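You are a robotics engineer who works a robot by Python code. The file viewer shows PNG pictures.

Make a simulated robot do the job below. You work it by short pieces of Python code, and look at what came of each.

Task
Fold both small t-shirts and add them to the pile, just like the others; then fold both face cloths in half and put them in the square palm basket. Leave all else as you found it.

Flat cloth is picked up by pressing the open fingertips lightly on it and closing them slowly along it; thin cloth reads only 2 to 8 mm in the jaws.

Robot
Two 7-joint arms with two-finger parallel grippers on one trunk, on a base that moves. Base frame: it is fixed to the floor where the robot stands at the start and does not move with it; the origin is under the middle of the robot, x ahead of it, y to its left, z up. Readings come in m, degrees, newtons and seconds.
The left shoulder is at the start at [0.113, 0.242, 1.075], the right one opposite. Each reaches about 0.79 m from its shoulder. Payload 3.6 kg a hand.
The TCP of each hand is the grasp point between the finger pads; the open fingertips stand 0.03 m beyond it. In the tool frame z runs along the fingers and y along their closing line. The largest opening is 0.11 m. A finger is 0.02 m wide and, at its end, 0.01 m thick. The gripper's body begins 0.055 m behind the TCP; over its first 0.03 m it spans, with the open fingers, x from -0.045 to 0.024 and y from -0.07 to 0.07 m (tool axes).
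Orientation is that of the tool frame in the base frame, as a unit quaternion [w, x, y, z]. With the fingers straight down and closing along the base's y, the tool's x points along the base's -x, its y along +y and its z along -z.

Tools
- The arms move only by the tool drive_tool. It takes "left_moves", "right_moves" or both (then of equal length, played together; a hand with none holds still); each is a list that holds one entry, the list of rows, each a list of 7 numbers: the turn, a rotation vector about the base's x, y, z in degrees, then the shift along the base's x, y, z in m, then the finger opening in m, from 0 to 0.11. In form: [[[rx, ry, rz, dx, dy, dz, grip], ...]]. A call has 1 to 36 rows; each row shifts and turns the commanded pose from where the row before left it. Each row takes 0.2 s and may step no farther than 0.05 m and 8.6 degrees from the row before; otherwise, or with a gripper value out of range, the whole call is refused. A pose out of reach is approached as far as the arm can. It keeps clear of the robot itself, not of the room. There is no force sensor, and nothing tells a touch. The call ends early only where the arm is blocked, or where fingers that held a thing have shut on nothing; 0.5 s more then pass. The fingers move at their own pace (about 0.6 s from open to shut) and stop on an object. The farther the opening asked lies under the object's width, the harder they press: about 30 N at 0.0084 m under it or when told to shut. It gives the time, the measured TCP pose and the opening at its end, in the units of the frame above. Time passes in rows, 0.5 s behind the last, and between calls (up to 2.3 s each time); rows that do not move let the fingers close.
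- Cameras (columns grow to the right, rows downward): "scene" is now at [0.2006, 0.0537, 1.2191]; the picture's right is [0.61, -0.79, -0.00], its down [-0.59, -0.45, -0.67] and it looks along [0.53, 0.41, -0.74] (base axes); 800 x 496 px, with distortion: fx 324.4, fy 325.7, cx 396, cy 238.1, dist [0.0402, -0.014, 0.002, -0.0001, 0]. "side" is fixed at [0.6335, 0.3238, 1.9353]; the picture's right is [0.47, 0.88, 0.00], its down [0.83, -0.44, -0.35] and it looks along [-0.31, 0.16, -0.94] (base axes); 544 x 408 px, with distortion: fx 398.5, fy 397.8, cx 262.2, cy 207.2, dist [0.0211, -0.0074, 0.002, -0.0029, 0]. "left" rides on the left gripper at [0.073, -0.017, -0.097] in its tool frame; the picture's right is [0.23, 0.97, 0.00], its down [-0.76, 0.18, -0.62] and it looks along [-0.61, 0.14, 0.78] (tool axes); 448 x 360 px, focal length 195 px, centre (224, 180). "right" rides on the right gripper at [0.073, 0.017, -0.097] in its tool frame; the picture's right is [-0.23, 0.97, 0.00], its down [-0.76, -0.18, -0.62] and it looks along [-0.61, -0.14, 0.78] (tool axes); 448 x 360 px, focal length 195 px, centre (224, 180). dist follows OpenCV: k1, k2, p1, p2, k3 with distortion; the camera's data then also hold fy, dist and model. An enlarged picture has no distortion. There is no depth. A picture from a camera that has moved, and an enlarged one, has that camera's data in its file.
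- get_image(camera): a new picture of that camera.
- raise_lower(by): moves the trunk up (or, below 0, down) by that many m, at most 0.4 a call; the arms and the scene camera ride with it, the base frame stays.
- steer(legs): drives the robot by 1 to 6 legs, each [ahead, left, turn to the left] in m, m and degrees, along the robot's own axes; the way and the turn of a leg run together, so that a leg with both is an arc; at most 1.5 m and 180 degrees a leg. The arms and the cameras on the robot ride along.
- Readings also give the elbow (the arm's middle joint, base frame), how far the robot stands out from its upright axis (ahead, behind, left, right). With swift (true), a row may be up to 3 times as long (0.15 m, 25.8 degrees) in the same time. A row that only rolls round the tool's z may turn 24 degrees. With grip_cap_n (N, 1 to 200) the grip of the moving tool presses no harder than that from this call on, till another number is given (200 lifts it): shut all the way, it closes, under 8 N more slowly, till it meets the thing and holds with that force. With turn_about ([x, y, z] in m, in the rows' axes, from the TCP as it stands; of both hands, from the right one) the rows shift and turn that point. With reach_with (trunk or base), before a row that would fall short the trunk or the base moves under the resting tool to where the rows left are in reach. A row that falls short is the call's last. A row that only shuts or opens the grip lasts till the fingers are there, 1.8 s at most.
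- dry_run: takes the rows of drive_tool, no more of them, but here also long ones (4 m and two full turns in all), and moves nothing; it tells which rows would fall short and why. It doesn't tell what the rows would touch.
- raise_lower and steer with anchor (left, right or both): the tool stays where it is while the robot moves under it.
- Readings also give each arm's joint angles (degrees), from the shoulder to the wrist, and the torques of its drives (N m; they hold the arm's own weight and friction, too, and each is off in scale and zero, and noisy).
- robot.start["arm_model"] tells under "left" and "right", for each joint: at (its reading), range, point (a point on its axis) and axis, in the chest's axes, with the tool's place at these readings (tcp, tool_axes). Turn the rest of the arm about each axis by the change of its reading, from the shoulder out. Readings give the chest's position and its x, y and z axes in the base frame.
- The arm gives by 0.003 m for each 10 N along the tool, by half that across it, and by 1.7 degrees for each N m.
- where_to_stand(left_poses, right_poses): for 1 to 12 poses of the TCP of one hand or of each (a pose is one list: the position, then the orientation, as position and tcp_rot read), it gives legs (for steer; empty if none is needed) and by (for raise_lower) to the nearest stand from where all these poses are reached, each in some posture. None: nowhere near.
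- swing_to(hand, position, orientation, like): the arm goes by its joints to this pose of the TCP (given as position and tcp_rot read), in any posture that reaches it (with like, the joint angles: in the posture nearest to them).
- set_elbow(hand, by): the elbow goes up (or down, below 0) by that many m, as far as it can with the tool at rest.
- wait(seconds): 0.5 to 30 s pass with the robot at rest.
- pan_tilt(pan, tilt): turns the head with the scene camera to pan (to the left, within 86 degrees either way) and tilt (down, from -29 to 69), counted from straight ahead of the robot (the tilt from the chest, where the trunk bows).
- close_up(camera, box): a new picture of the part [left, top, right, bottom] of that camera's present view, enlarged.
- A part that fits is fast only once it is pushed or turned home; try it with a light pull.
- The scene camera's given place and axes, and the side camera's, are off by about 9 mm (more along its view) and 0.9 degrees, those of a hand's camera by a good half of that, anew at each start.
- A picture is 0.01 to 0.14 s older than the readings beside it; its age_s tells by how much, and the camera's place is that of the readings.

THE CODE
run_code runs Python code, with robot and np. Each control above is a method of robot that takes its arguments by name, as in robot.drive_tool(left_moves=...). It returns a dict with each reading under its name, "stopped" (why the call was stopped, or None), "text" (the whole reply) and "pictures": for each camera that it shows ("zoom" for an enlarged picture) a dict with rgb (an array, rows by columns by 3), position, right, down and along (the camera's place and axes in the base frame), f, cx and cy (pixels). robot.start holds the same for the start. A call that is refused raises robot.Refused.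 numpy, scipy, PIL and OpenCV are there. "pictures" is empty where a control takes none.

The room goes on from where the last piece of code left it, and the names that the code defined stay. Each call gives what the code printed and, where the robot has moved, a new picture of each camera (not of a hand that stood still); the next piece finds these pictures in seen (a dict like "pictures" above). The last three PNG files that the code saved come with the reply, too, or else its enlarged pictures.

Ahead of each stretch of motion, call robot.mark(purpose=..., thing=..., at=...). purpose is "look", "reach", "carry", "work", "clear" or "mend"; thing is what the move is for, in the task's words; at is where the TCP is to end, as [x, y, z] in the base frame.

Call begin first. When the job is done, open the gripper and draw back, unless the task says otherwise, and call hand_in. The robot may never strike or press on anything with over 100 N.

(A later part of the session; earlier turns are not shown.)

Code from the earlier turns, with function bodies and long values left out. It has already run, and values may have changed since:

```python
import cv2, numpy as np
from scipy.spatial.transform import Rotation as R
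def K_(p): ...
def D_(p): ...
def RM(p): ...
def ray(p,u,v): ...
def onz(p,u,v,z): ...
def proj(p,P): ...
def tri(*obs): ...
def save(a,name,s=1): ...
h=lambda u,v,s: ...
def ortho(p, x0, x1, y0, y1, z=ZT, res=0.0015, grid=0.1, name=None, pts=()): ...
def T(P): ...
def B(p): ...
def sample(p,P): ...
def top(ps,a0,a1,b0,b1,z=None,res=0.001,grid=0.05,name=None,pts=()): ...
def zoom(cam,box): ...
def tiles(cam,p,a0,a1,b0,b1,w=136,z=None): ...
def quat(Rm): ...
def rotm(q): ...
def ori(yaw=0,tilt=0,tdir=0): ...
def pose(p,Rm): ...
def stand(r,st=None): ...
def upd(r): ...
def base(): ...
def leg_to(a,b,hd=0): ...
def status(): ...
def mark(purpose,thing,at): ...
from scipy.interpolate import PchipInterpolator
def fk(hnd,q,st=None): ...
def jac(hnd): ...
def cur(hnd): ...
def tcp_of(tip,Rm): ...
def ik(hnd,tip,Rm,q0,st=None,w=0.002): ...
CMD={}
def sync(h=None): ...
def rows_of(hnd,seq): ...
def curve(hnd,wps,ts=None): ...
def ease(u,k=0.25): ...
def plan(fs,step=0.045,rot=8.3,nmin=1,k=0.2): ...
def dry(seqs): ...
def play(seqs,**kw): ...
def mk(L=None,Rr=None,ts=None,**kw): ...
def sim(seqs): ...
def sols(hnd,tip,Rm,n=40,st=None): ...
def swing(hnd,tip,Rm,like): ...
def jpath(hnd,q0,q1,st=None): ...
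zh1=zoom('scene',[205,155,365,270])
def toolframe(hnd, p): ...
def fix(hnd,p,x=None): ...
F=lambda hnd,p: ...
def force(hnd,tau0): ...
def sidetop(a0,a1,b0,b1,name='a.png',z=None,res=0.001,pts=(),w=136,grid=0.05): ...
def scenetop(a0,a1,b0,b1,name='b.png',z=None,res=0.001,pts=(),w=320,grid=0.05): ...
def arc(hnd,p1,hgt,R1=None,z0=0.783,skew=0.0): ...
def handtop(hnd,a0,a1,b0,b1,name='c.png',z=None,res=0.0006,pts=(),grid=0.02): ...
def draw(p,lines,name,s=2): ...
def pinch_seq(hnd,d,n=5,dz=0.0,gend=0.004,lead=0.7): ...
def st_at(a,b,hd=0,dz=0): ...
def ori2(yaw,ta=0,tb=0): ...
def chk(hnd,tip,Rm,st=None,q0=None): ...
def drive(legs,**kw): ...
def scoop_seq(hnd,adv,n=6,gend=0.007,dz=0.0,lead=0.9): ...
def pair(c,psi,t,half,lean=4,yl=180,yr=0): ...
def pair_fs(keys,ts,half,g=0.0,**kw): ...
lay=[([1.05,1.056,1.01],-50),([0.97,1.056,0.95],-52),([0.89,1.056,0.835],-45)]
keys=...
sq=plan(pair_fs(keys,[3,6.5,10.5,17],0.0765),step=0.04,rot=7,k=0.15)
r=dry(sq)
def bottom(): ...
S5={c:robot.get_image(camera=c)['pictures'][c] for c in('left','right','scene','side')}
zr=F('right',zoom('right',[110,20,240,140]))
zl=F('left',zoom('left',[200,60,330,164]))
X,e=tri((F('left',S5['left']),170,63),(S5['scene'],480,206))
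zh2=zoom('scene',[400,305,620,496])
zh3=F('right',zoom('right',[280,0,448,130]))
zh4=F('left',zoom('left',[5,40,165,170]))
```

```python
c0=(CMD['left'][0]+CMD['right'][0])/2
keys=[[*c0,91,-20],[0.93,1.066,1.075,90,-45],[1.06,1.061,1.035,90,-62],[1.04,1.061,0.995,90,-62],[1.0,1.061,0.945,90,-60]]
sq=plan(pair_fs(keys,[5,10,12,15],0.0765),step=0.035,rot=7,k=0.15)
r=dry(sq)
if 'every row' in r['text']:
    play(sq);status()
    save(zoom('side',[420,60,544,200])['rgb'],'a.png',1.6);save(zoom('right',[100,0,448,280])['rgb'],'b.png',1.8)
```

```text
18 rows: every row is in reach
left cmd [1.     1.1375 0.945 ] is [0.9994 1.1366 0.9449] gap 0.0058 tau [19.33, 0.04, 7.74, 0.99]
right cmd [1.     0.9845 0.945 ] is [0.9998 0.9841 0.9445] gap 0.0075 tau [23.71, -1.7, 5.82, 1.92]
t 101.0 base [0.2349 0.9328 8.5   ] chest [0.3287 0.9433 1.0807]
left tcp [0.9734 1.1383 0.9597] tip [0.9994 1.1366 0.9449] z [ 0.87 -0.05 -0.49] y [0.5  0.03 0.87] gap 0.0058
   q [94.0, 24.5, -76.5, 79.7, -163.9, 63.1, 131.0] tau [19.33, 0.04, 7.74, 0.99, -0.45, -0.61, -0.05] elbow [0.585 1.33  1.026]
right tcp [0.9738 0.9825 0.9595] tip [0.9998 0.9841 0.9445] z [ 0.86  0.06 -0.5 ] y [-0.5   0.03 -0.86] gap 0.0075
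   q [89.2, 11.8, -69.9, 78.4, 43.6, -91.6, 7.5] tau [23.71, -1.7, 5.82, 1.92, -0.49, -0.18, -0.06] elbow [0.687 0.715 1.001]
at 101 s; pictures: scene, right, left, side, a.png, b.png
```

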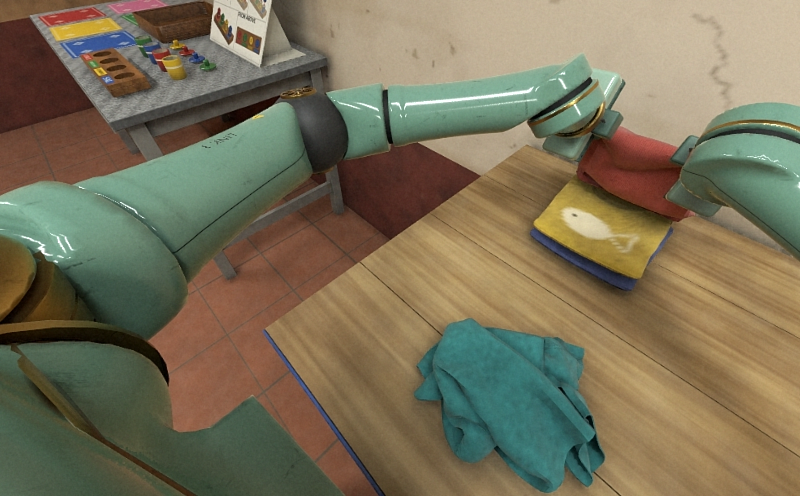

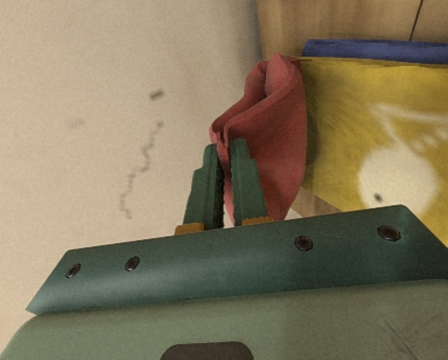

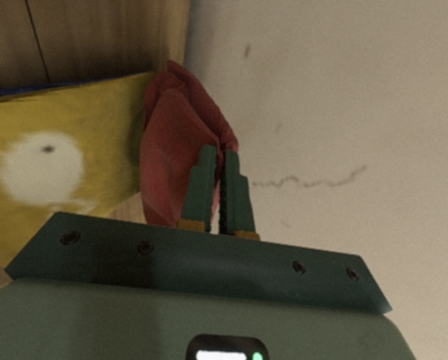

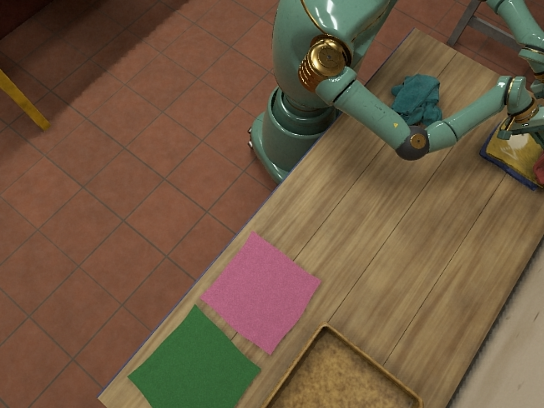

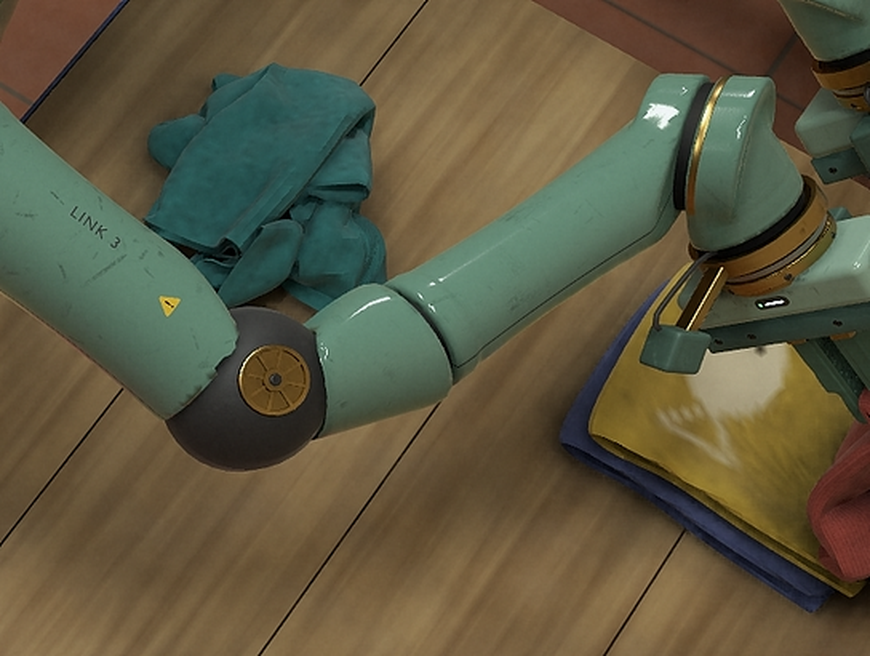

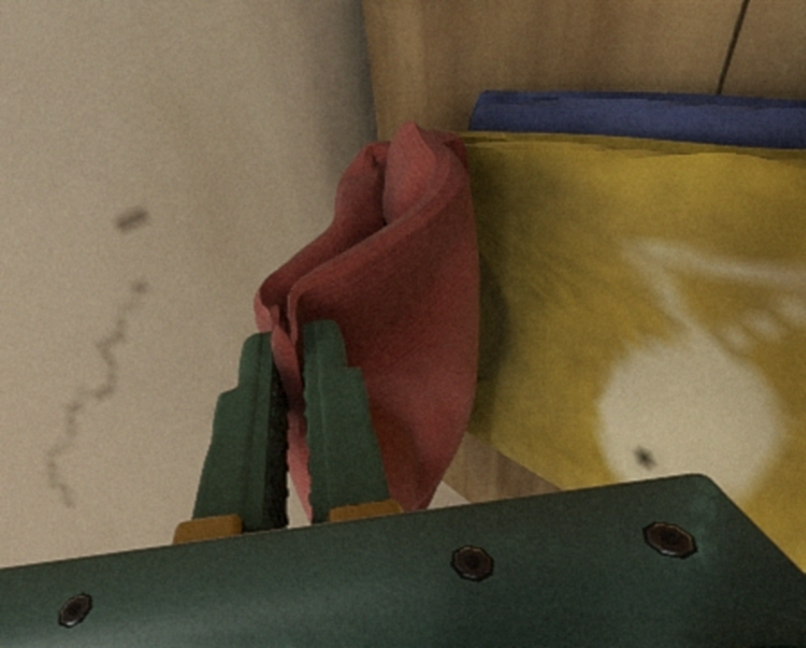

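```python
save(zoom('scene',[540,90,740,260])['rgb'],'a.png',1.2);save(zoom('left',[90,30,290,230])['rgb'],'b.png',1.8)
```

```text
at 101 s; pictures: a.png, b.png
```

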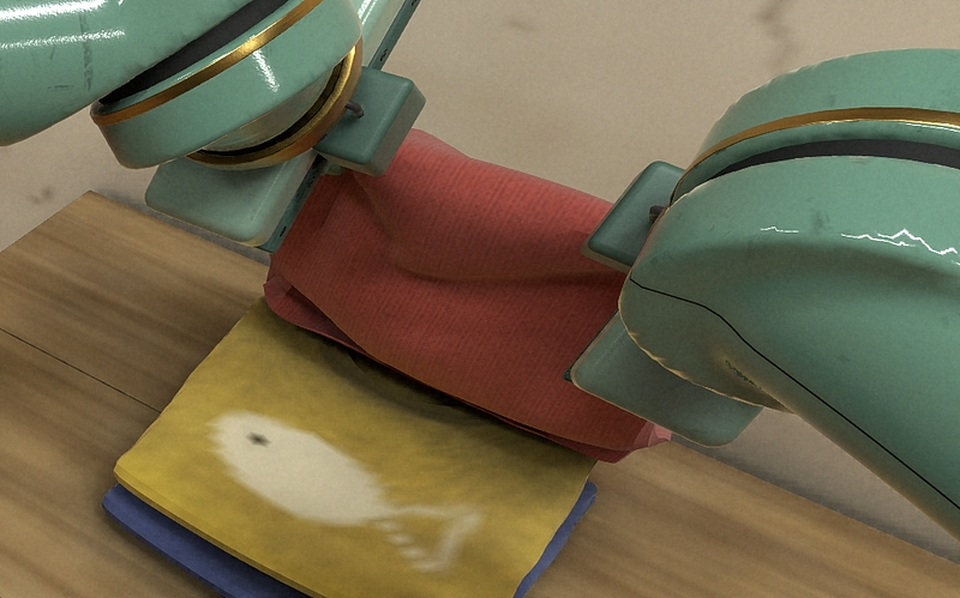

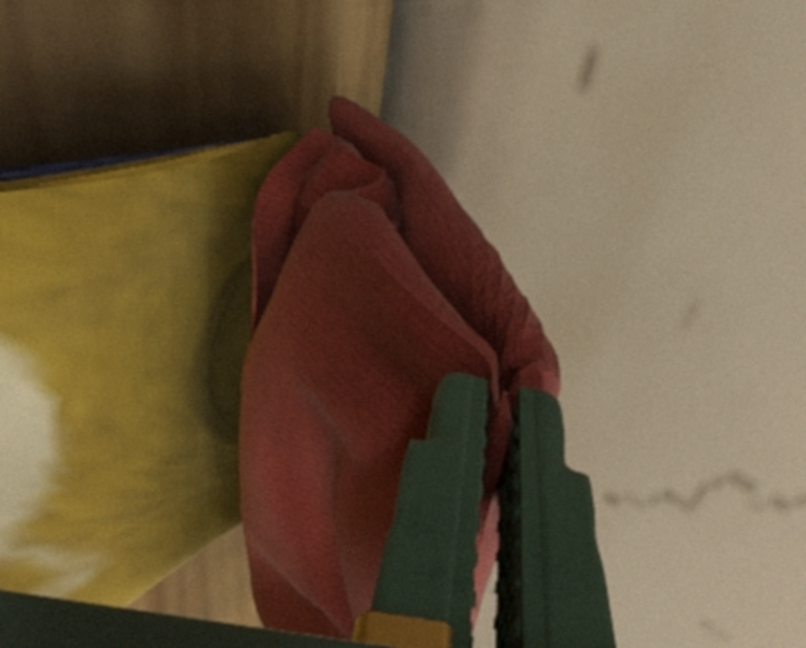

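```python
keys=[[1.0,1.061,0.945,90,-60],[0.95,1.061,0.932,90,-52],[0.908,1.061,0.885,90,-47],[0.892,1.061,0.85,90,-45]]
sq=plan(pair_fs(keys,[3,6.5,9],0.0765),step=0.025,rot=7,k=0.2)
r=dry(sq)
if 'every row' in r['text']:
    play(sq);status()
    save(zoom('left',[90,0,390,240])['rgb'],'a.png',1.8);save(zoom('right',[50,0,350,240])['rgb'],'b.png',1.8);save(zoom('side',[460,100,544,200])['rgb'],'c.png',1.6)
```

```text
9 rows: every row is in reach
left cmd [0.892  1.1375 0.85  ] is [0.8918 1.1367 0.8501] gap 0.0058 tau [16.33, 1.15, 7.84, 1.38]
right cmd [0.892  0.9845 0.85  ] is [0.8922 0.9839 0.8505] gap 0.0073 tau [20.36, -2.44, 5.66, 2.02]
t 103.2 base [0.2349 0.9328 8.5   ] chest [0.329  0.9432 1.0799]
left tcp [0.8705 1.1384 0.8712] tip [0.8918 1.1367 0.8501] z [ 0.71 -0.06 -0.7 ] y [0.71 0.03 0.71] gap 0.0058
   q [89.8, 34.2, -82.5, 100.1, -162.1, 76.2, 133.7] tau [16.33, 1.15, 7.84, 1.38, -0.41, -0.34, -0.01] elbow [0.553 1.373 1.007]
right tcp [0.871  0.9822 0.8716] tip [0.8922 0.9839 0.8505] z [ 0.71  0.06 -0.7 ] y [-0.71  0.03 -0.71] gap 0.0073
   q [78.2, 14.6, -69.2, 95.7, 57.0, -111.2, 21.4] tau [20.36, -2.44, 5.66, 2.02, -0.29, -0.23, -0.04] elbow [0.668 0.696 0.945]
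at 103 s; pictures: scene, right, left, side, a.png, b.png, c.png
```

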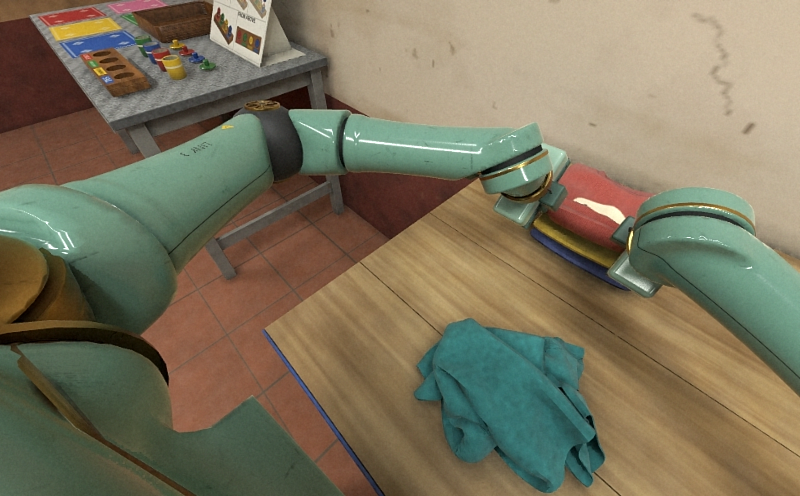

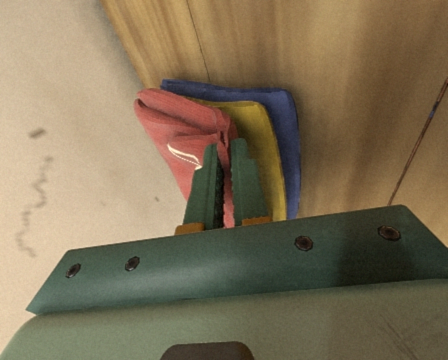

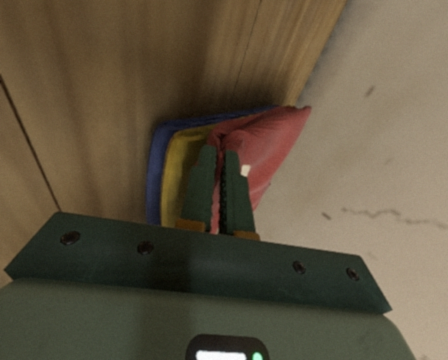

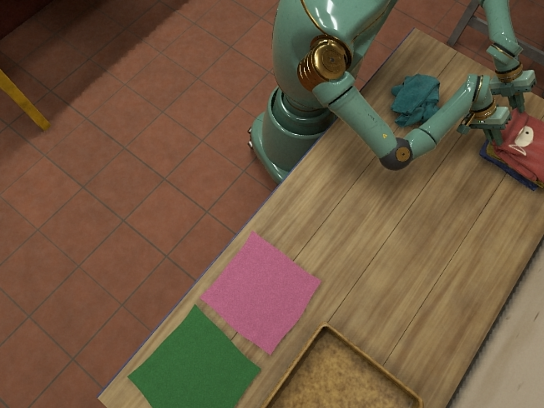

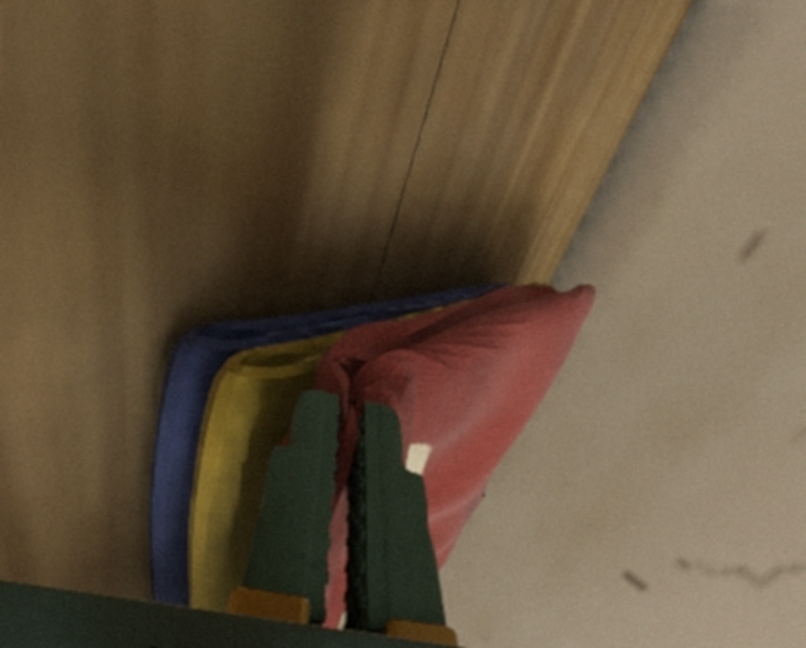

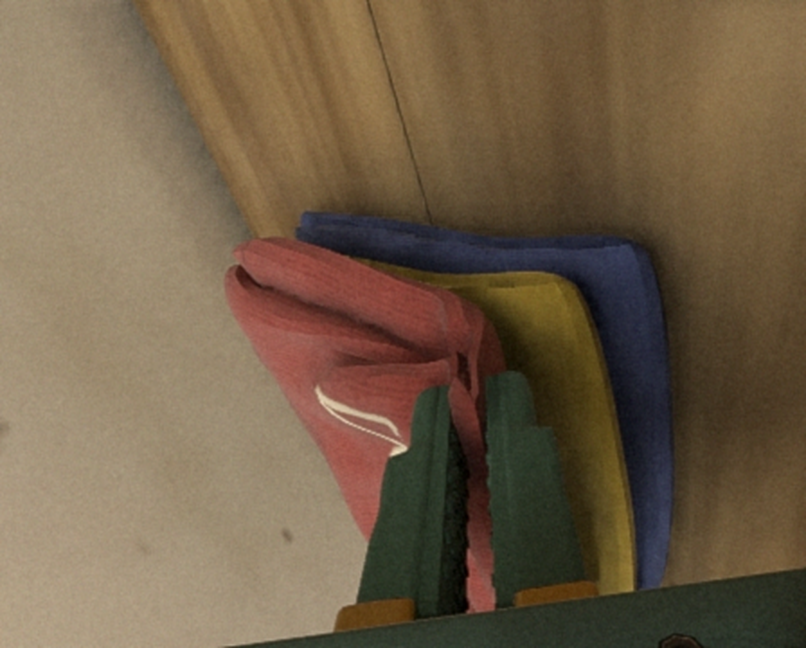

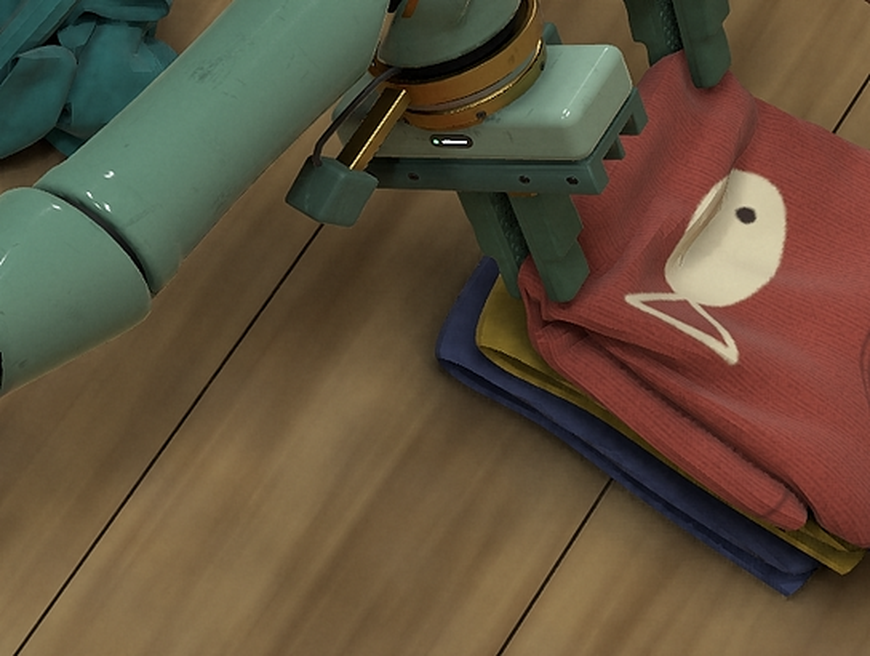

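```python
pl,pr=pair([0.877,1.060,0.829],90,-45,0.0795)
pl1,pr1=pair([0.879,1.060,0.842],90,-45,0.0785)
sq=mk(L=[pl1,pl],Rr=[pr1,pr],step=0.01)
r=dry(sq)
if 'every row' in r['text']:
    play(sq)
    save(zoom('left',[90,0,390,240])['rgb'],'a.png',1.5);save(zoom('right',[50,0,350,240])['rgb'],'b.png',1.5);sidetop(0.8,1.17,0.9,1.25,z=0.825,res=0.0005,name='c.png',w=100);
```

```text
4 rows: every row is in reach
left cmd [0.877  1.1395 0.829 ] is [0.8769 1.1383 0.8335] gap 0.0063 tau [10.88, 1.79, 4.4, 0.35]
right cmd [0.877  0.9805 0.829 ] is [0.876  0.98   0.8323] gap 0.0081 tau [15.33, -0.04, 3.93, 1.52]
at 105 s; pictures: scene, right, left, side, a.png, b.png, c.png
```

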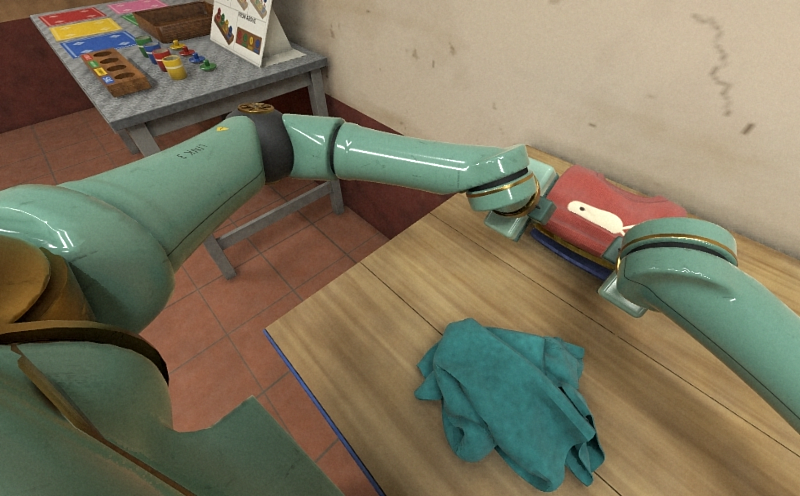

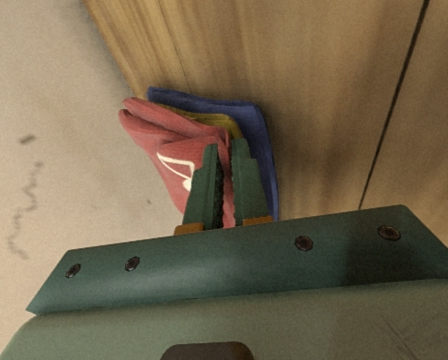

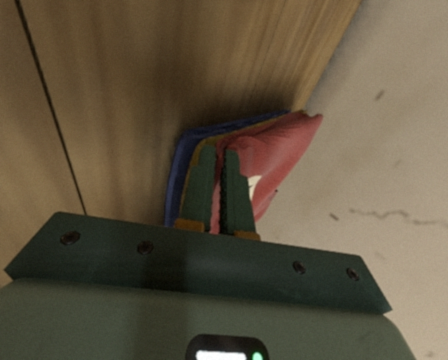

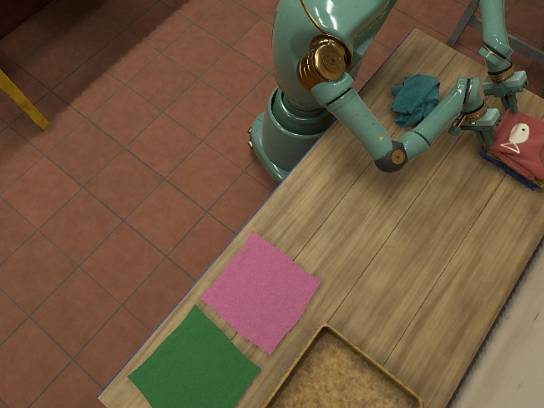

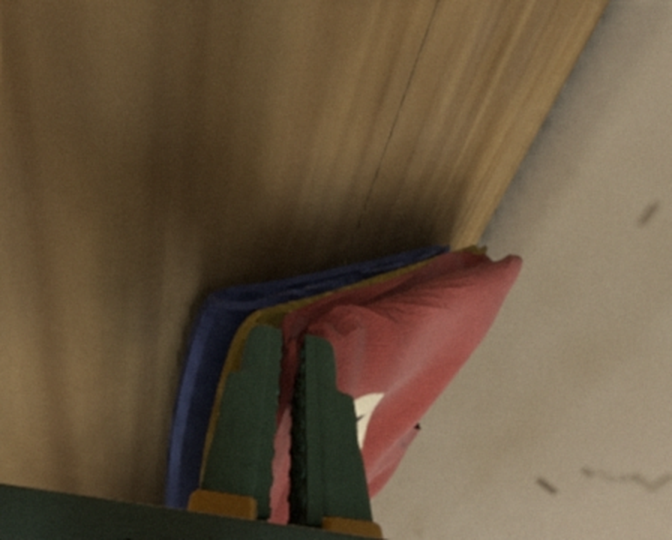

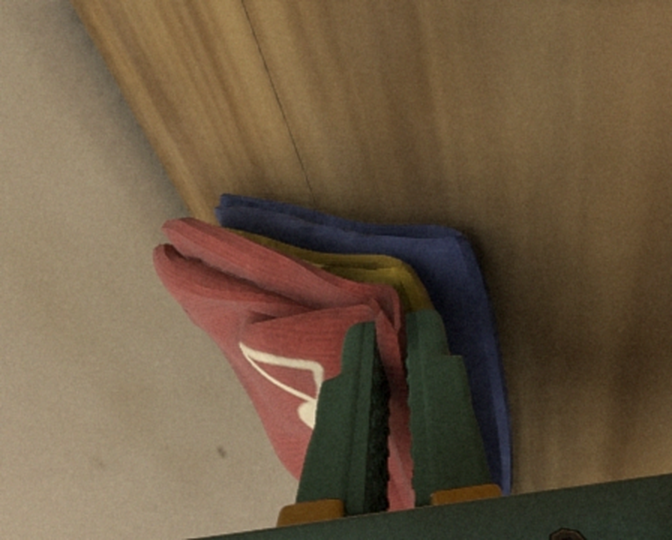

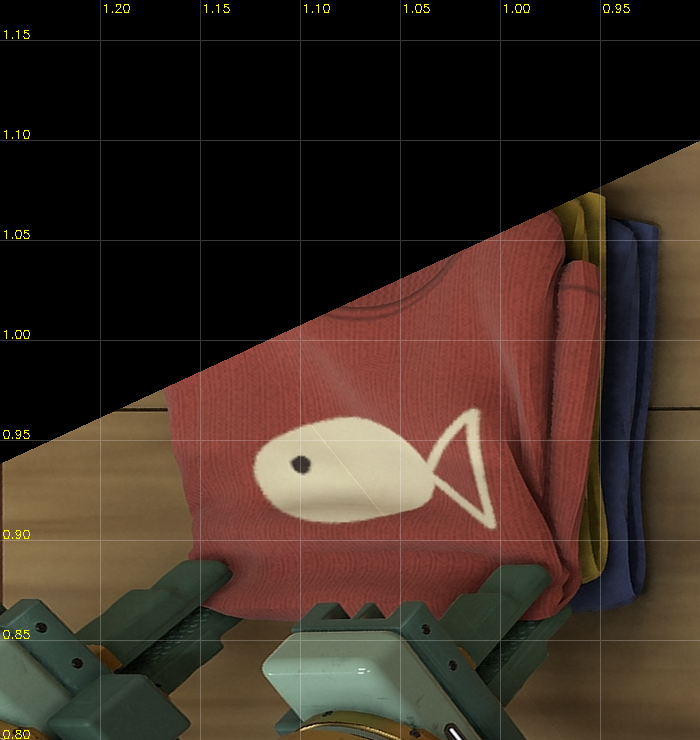

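```python
mark('clear','folded red t-shirt',[0.75,1.2,0.93])
def pw(c,t,half,g): 
    pl,pr=pair(c,90,t,half); return (*pl,g),(*pr,g)
w=[pw([0.881,1.06,0.838],-45,0.0795,0.0),pw([0.889,1.06,0.846],-45,0.0795,0.032),pw([0.86,1.06,0.85],-45,0.0795,0.04),pw([0.82,1.06,0.875],-40,0.085,0.05)]
sq=mk(L=[x[0] for x in w],Rr=[x[1] for x in w],ts=[1.2,3,6,8.5],step=0.025,k=0.1,nmin=10)
r=dry(sq)
if 'every row' in r['text']:
    play(sq)
    save(zoom('left',[140,0,440,240])['rgb'],'a.png',1.5);save(zoom('scene',[500,120,720,310])['rgb'],'b.png',1.2);sidetop(0.8,1.17,0.9,1.25,z=0.835,res=0.0005,name='c.png',w=100);
```

```text
10 rows: every row is in reach
left cmd [0.82  1.145 0.875] is [0.8195 1.1443 0.8748] gap 0.0508 tau [14.06, 0.15, 7.75, 0.56]
right cmd [0.82  0.975 0.875] is [0.8202 0.9743 0.8754] gap 0.0512 tau [18.18, -2.29, 5.49, 2.31]
at 107 s; pictures: scene, right, left, side, a.png, b.png, c.png
```

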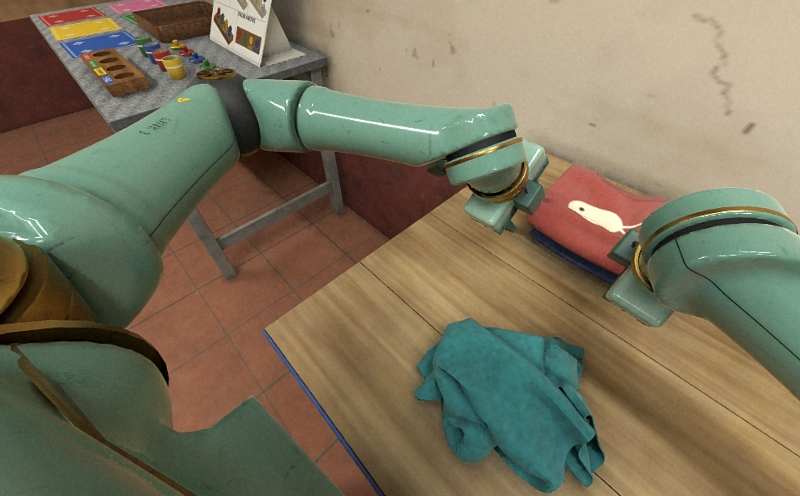

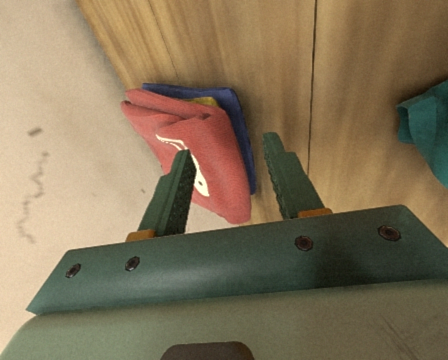

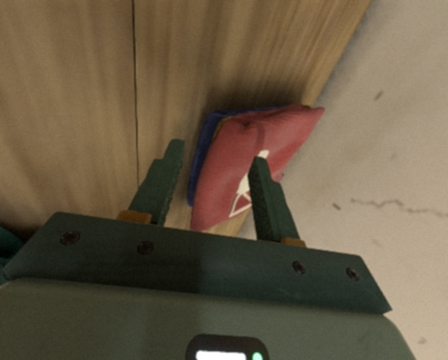

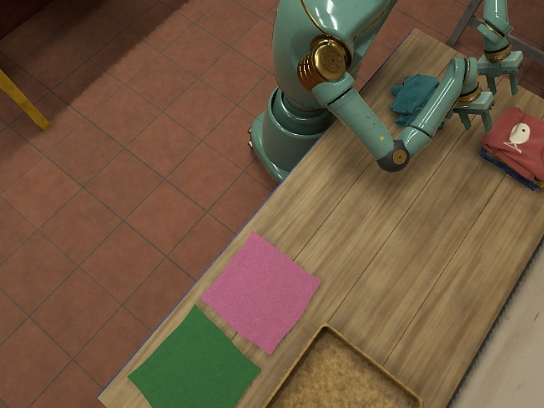

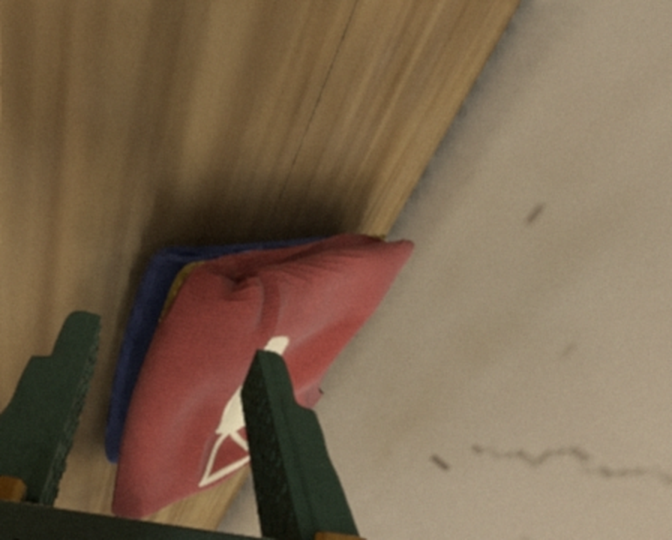

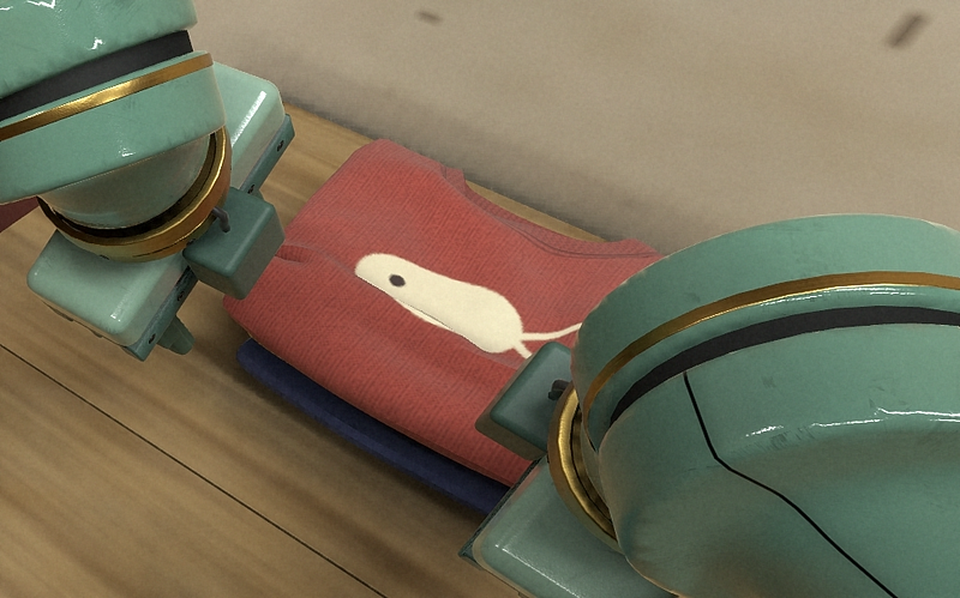

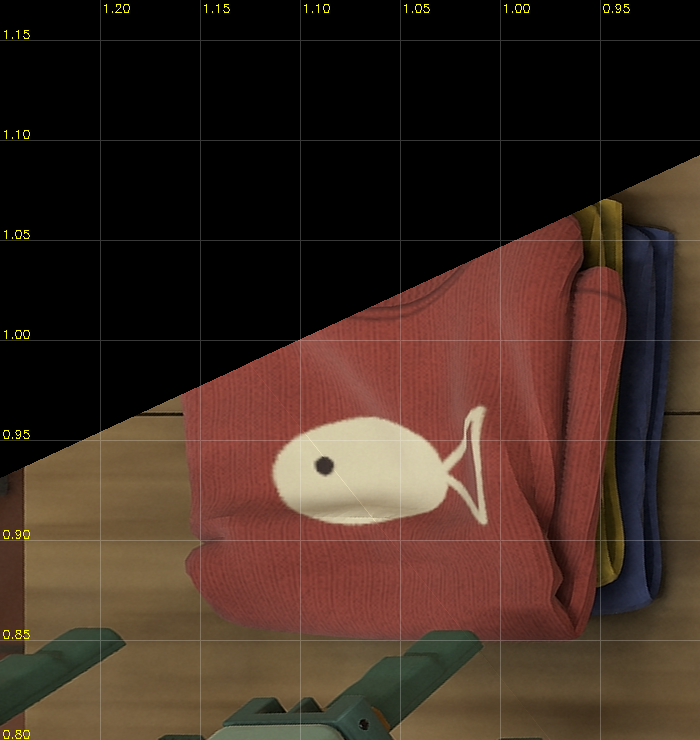

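```python
S6={c:robot.get_image(camera=c)['pictures'][c] for c in('left','right','scene','side')}
z1=zoom('scene',[500,120,720,310]);z2=zoom('side',[472,100,544,154])
def find_dark(p,uv,r=25):
    im=p['rgb'].astype(float).sum(2);u,v=int(uv[0]),int(uv[1]);w=im[v-r:v+r,u-r:u+r];m=w<w.min()+25;ys,xs=np.nonzero(m);return xs.mean()+u-r,ys.mean()+v-r
e2=find_dark(z2,proj(z2,B([0.937,1.088,0.835]))[0]);print(e2)
X,e=tri((z1,*h(397,281,1.2)),(z2,*e2));print('red eye',T(X),e)
save(zh3['rgb'],'a.png',2.2);save(zh4['rgb'],'b.png',2.2)
zh5=zoom('side',[385,68,457,134]);save(zh5['rgb'],'c.png',2)
```

```text
(np.float64(388.6968085106383), np.float64(230.23936170212767))
red eye [0.938  1.088  0.8382] [0.0026, 0.0026]
at 107 s; pictures: a.png, b.png, c.png
```

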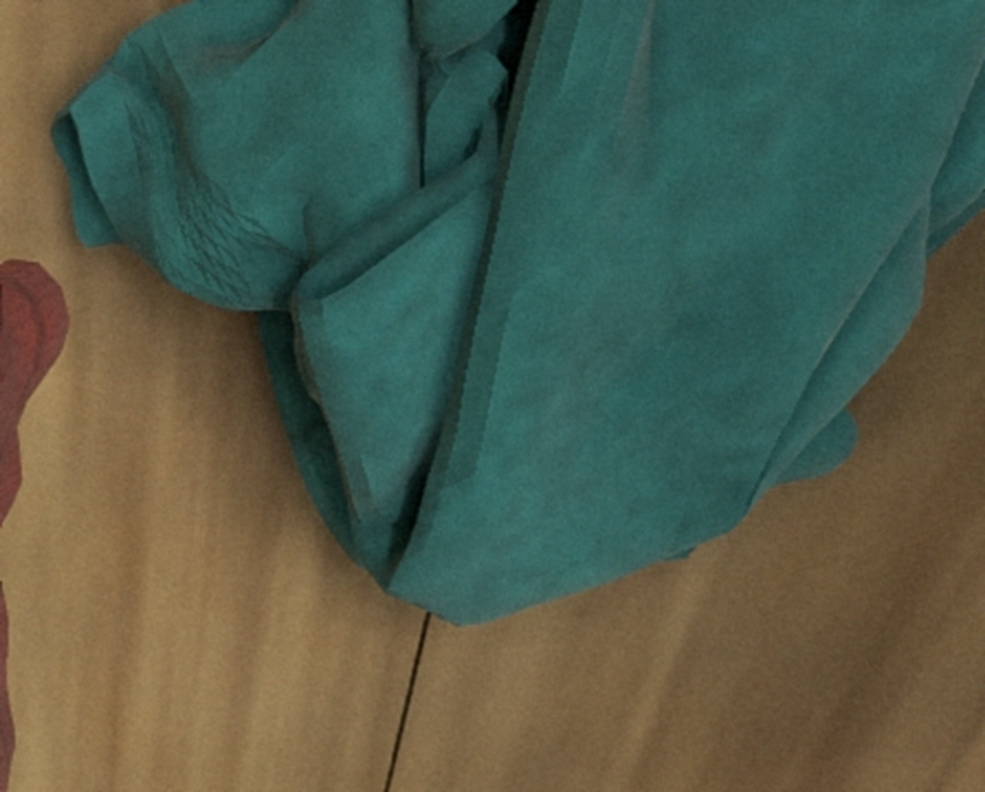

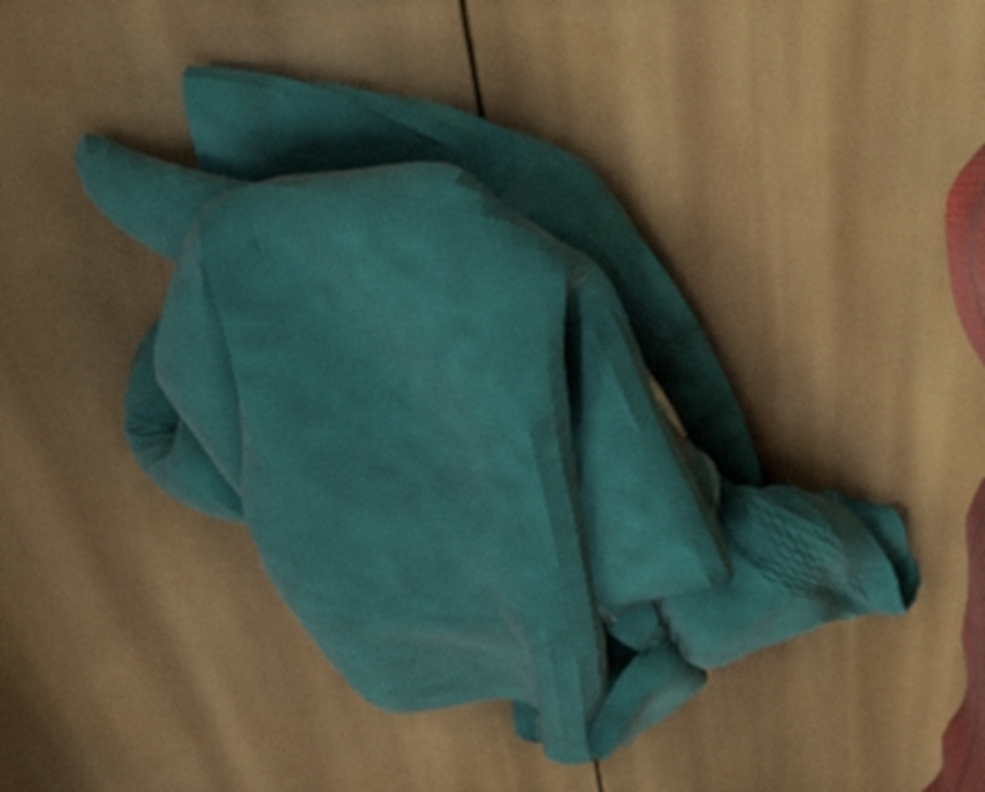

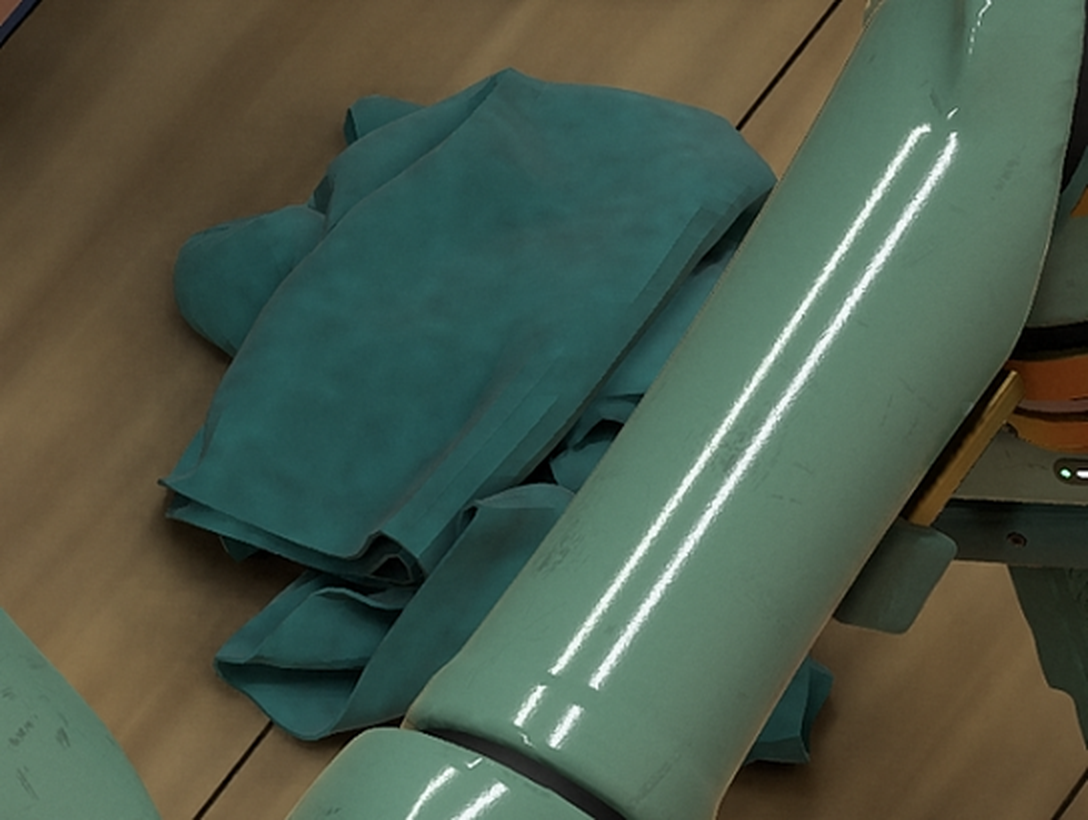

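```python
def tr(n,*obs):
    X,e=tri(*obs);print(n,T(X).round(3),e);return T(X)
tr('near corner top',(zh5,*h(162,482,2)),(zh1,*h(537,500,1.3)),(zh2,*h(700,652,1.4)))
tr('near corner low',(zh5,*h(168,518,2)),(zh1,*h(523,532,1.3)),(zh2,*h(697,680,1.4)))
tr('far corner',(zh5,*h(415,562,2)),(zh1,*h(703,322,1.3)),(zh2,*h(868,468,1.4)))
tr('left top near',(zh5,*h(508,70,2)),(zh1,*h(222,246,1.3)),(zh2,*h(280,222,1.4)))
tr('left top far',(zh5,*h(725,112,2)),(zh1,*h(388,110,1.3)),(zh2,*h(415,53,1.4)))
tr('lobe tip',(zh5,*h(216,660,2)),(zh1,*h(712,511,1.3)),(zh2,*h(840,658,1.4)))
zh6=F('right',robot.get_image(camera='right')['pictures']['right'])
save(zoom('scene',[520,390,620,496])['rgb'],'a.png',1.5)
top(zh2,0.48,0.78,0.86,1.18,z=0.82,res=0.0004,name='b.png',grid=0.02);
```

```text
near corner top [0.562 0.932 0.801] [0.0085, 0.0015, 0.0072]
near corner low [0.561 0.931 0.79 ] [0.0044, 0.0059, 0.0046]
far corner [0.629 0.926 0.829] [0.0049, 0.0028, 0.0039]
left top near [0.565 1.089 0.819] [0.0056, 0.0032, 0.0042]
left top far [0.628 1.086 0.844] [0.0118, 0.0116, 0.0099]
lobe tip [0.599 0.901 0.784] [0.0045, 0.0019, 0.0036]
at 107 s; pictures: a.png, b.png
```

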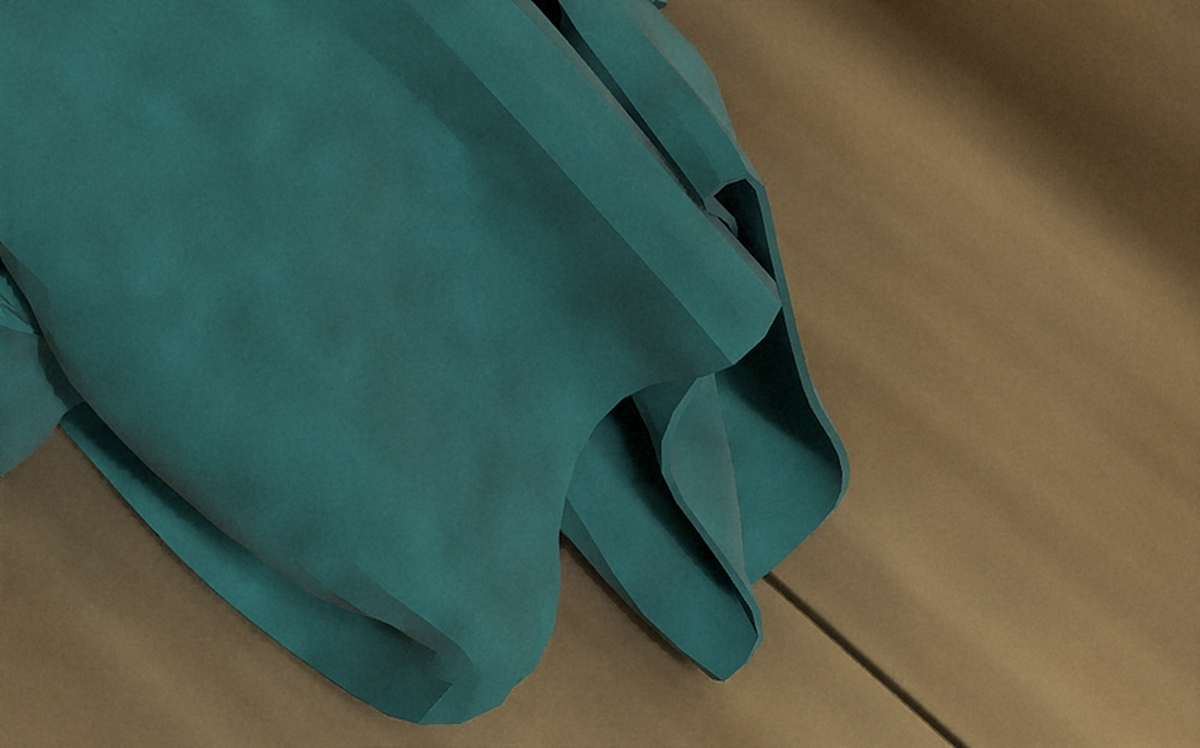

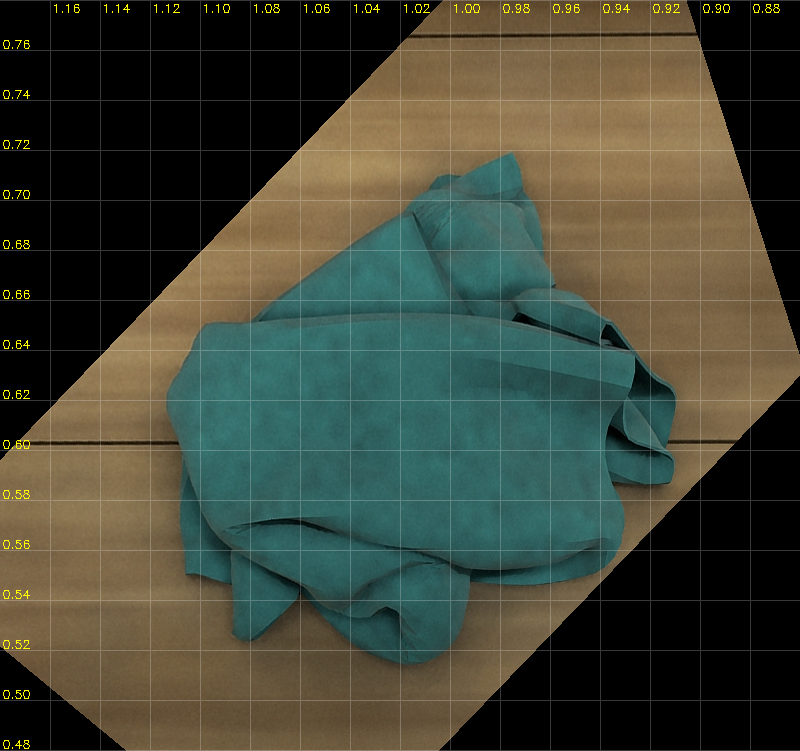

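```python
def pre(tip,Rm,nb):
    """the pose now that becomes (tip,Rm) once the base stands at nb"""
    b0=base(); Rz=R.from_euler('z',b0[2]-nb[2],degrees=True).as_matrix()
    return np.array([b0[0],b0[1],0])+Rz@(np.array(tip)-[nb[0],nb[1],0]),Rz@Rm
nb=(0.125,0.70,0)
pR=pre([0.585,0.86,0.93],ori2(180,0,35),nb); pL=pre([0.60,1.17,0.97],ori2(225,10,0),nb)
print(pR[0],pL[0])
sq=mk(L=[([0.77,1.24,0.94],ori2(258,28,0),0.05),(*pL,0.05)],Rr=[([0.77,1.02,0.925],ori2(125,25,12),0.05),(*pR,0.05)],ts=[1,2.2])
r=dry(sq)
if 'every row' in r['text']:
    mark('reach','teal t-shirt, top corner',[0.565,0.92,0.83])
    play(sq);drive([leg_to(*nb)]);upd(robot.pan_tilt(pan=12,tilt=32));status()
```

```text
[0.6662 1.159  0.93  ] [0.6352 1.4678 0.97  ]
19 rows: every row is in reach
left cmd [0.6352 1.4678 0.97  ] is [0.6353 1.4674 0.97  ] gap 0.0508 tau [9.23, -3.97, 7.15, -0.82]
right cmd [0.6662 1.159  0.93  ] is [0.6659 1.1588 0.9297] gap 0.0512 tau [18.11, -5.57, 3.89, 2.87]
base [0.1278 0.6934 0.2   ]
t 114.9 base [0.1278 0.6934 0.2   ] chest [0.2202 0.6931 1.0802]
left tcp [0.5949 1.166  0.9995] tip [0.6001 1.166  0.97  ] z [ 0.17  0.   -0.98] y [ 0.7  -0.71  0.12] gap 0.0508
   q [123.5, 83.9, -89.3, 104.9, -128.9, 122.2, 24.0] tau [8.96, -3.43, 7.46, -0.88, 0.03, -0.1, 0.05] elbow [0.297 1.241 1.095]
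right tcp [0.5858 0.8393 0.9552] tip [0.5857 0.8565 0.9306] z [-0.    0.57 -0.82] y [ 0.   -0.82 -0.57] gap 0.0512
   q [72.0, -9.4, -46.5, 95.6, 101.5, -123.8, -58.2] tau [17.96, -5.93, 3.86, 2.86, 0.03, 0.25, 0.02] elbow [0.505 0.523 0.926]
at 115 s; pictures: scene, right, left, side
```

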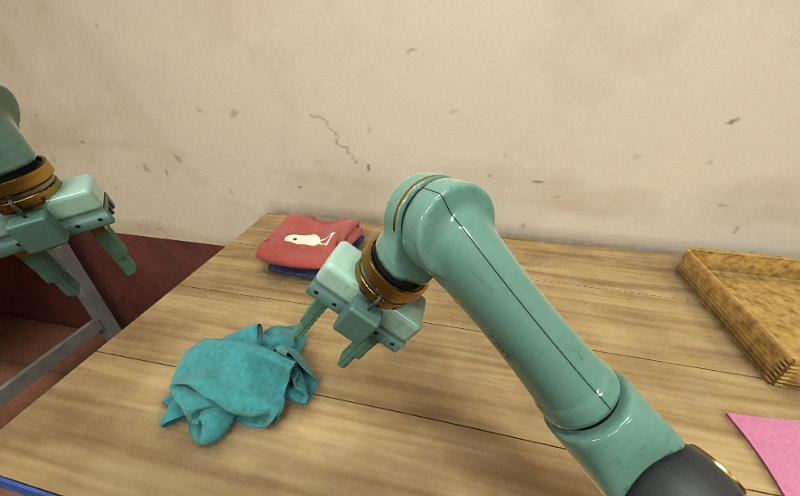

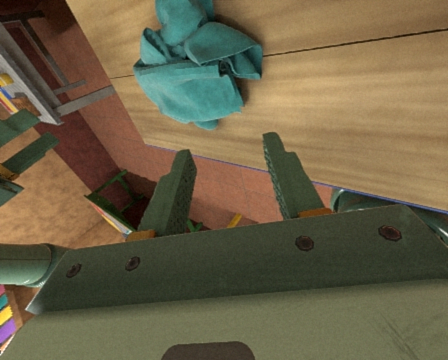

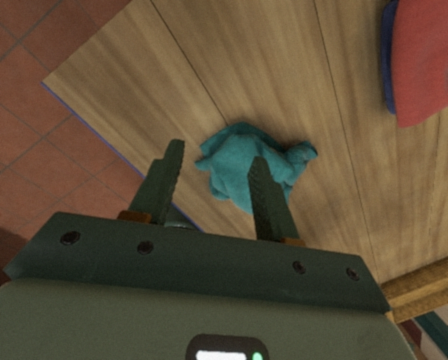

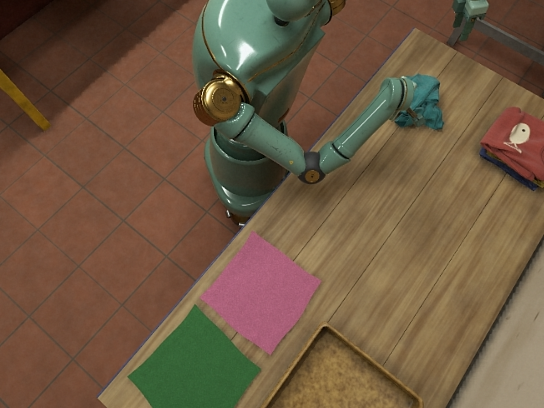

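```python
zr=F('right',zoom('right',[150,20,290,140]));save(zr['rgb'],'a.png',2)
zs=zoom('scene',[150,310,340,455]);save(zs['rgb'],'b.png',1.3)
zq=zoom('scene',[240,200,380,290]);save(zq['rgb'],'c.png',1.2)
```

```text
at 115 s; pictures: a.png, b.png, c.png
```

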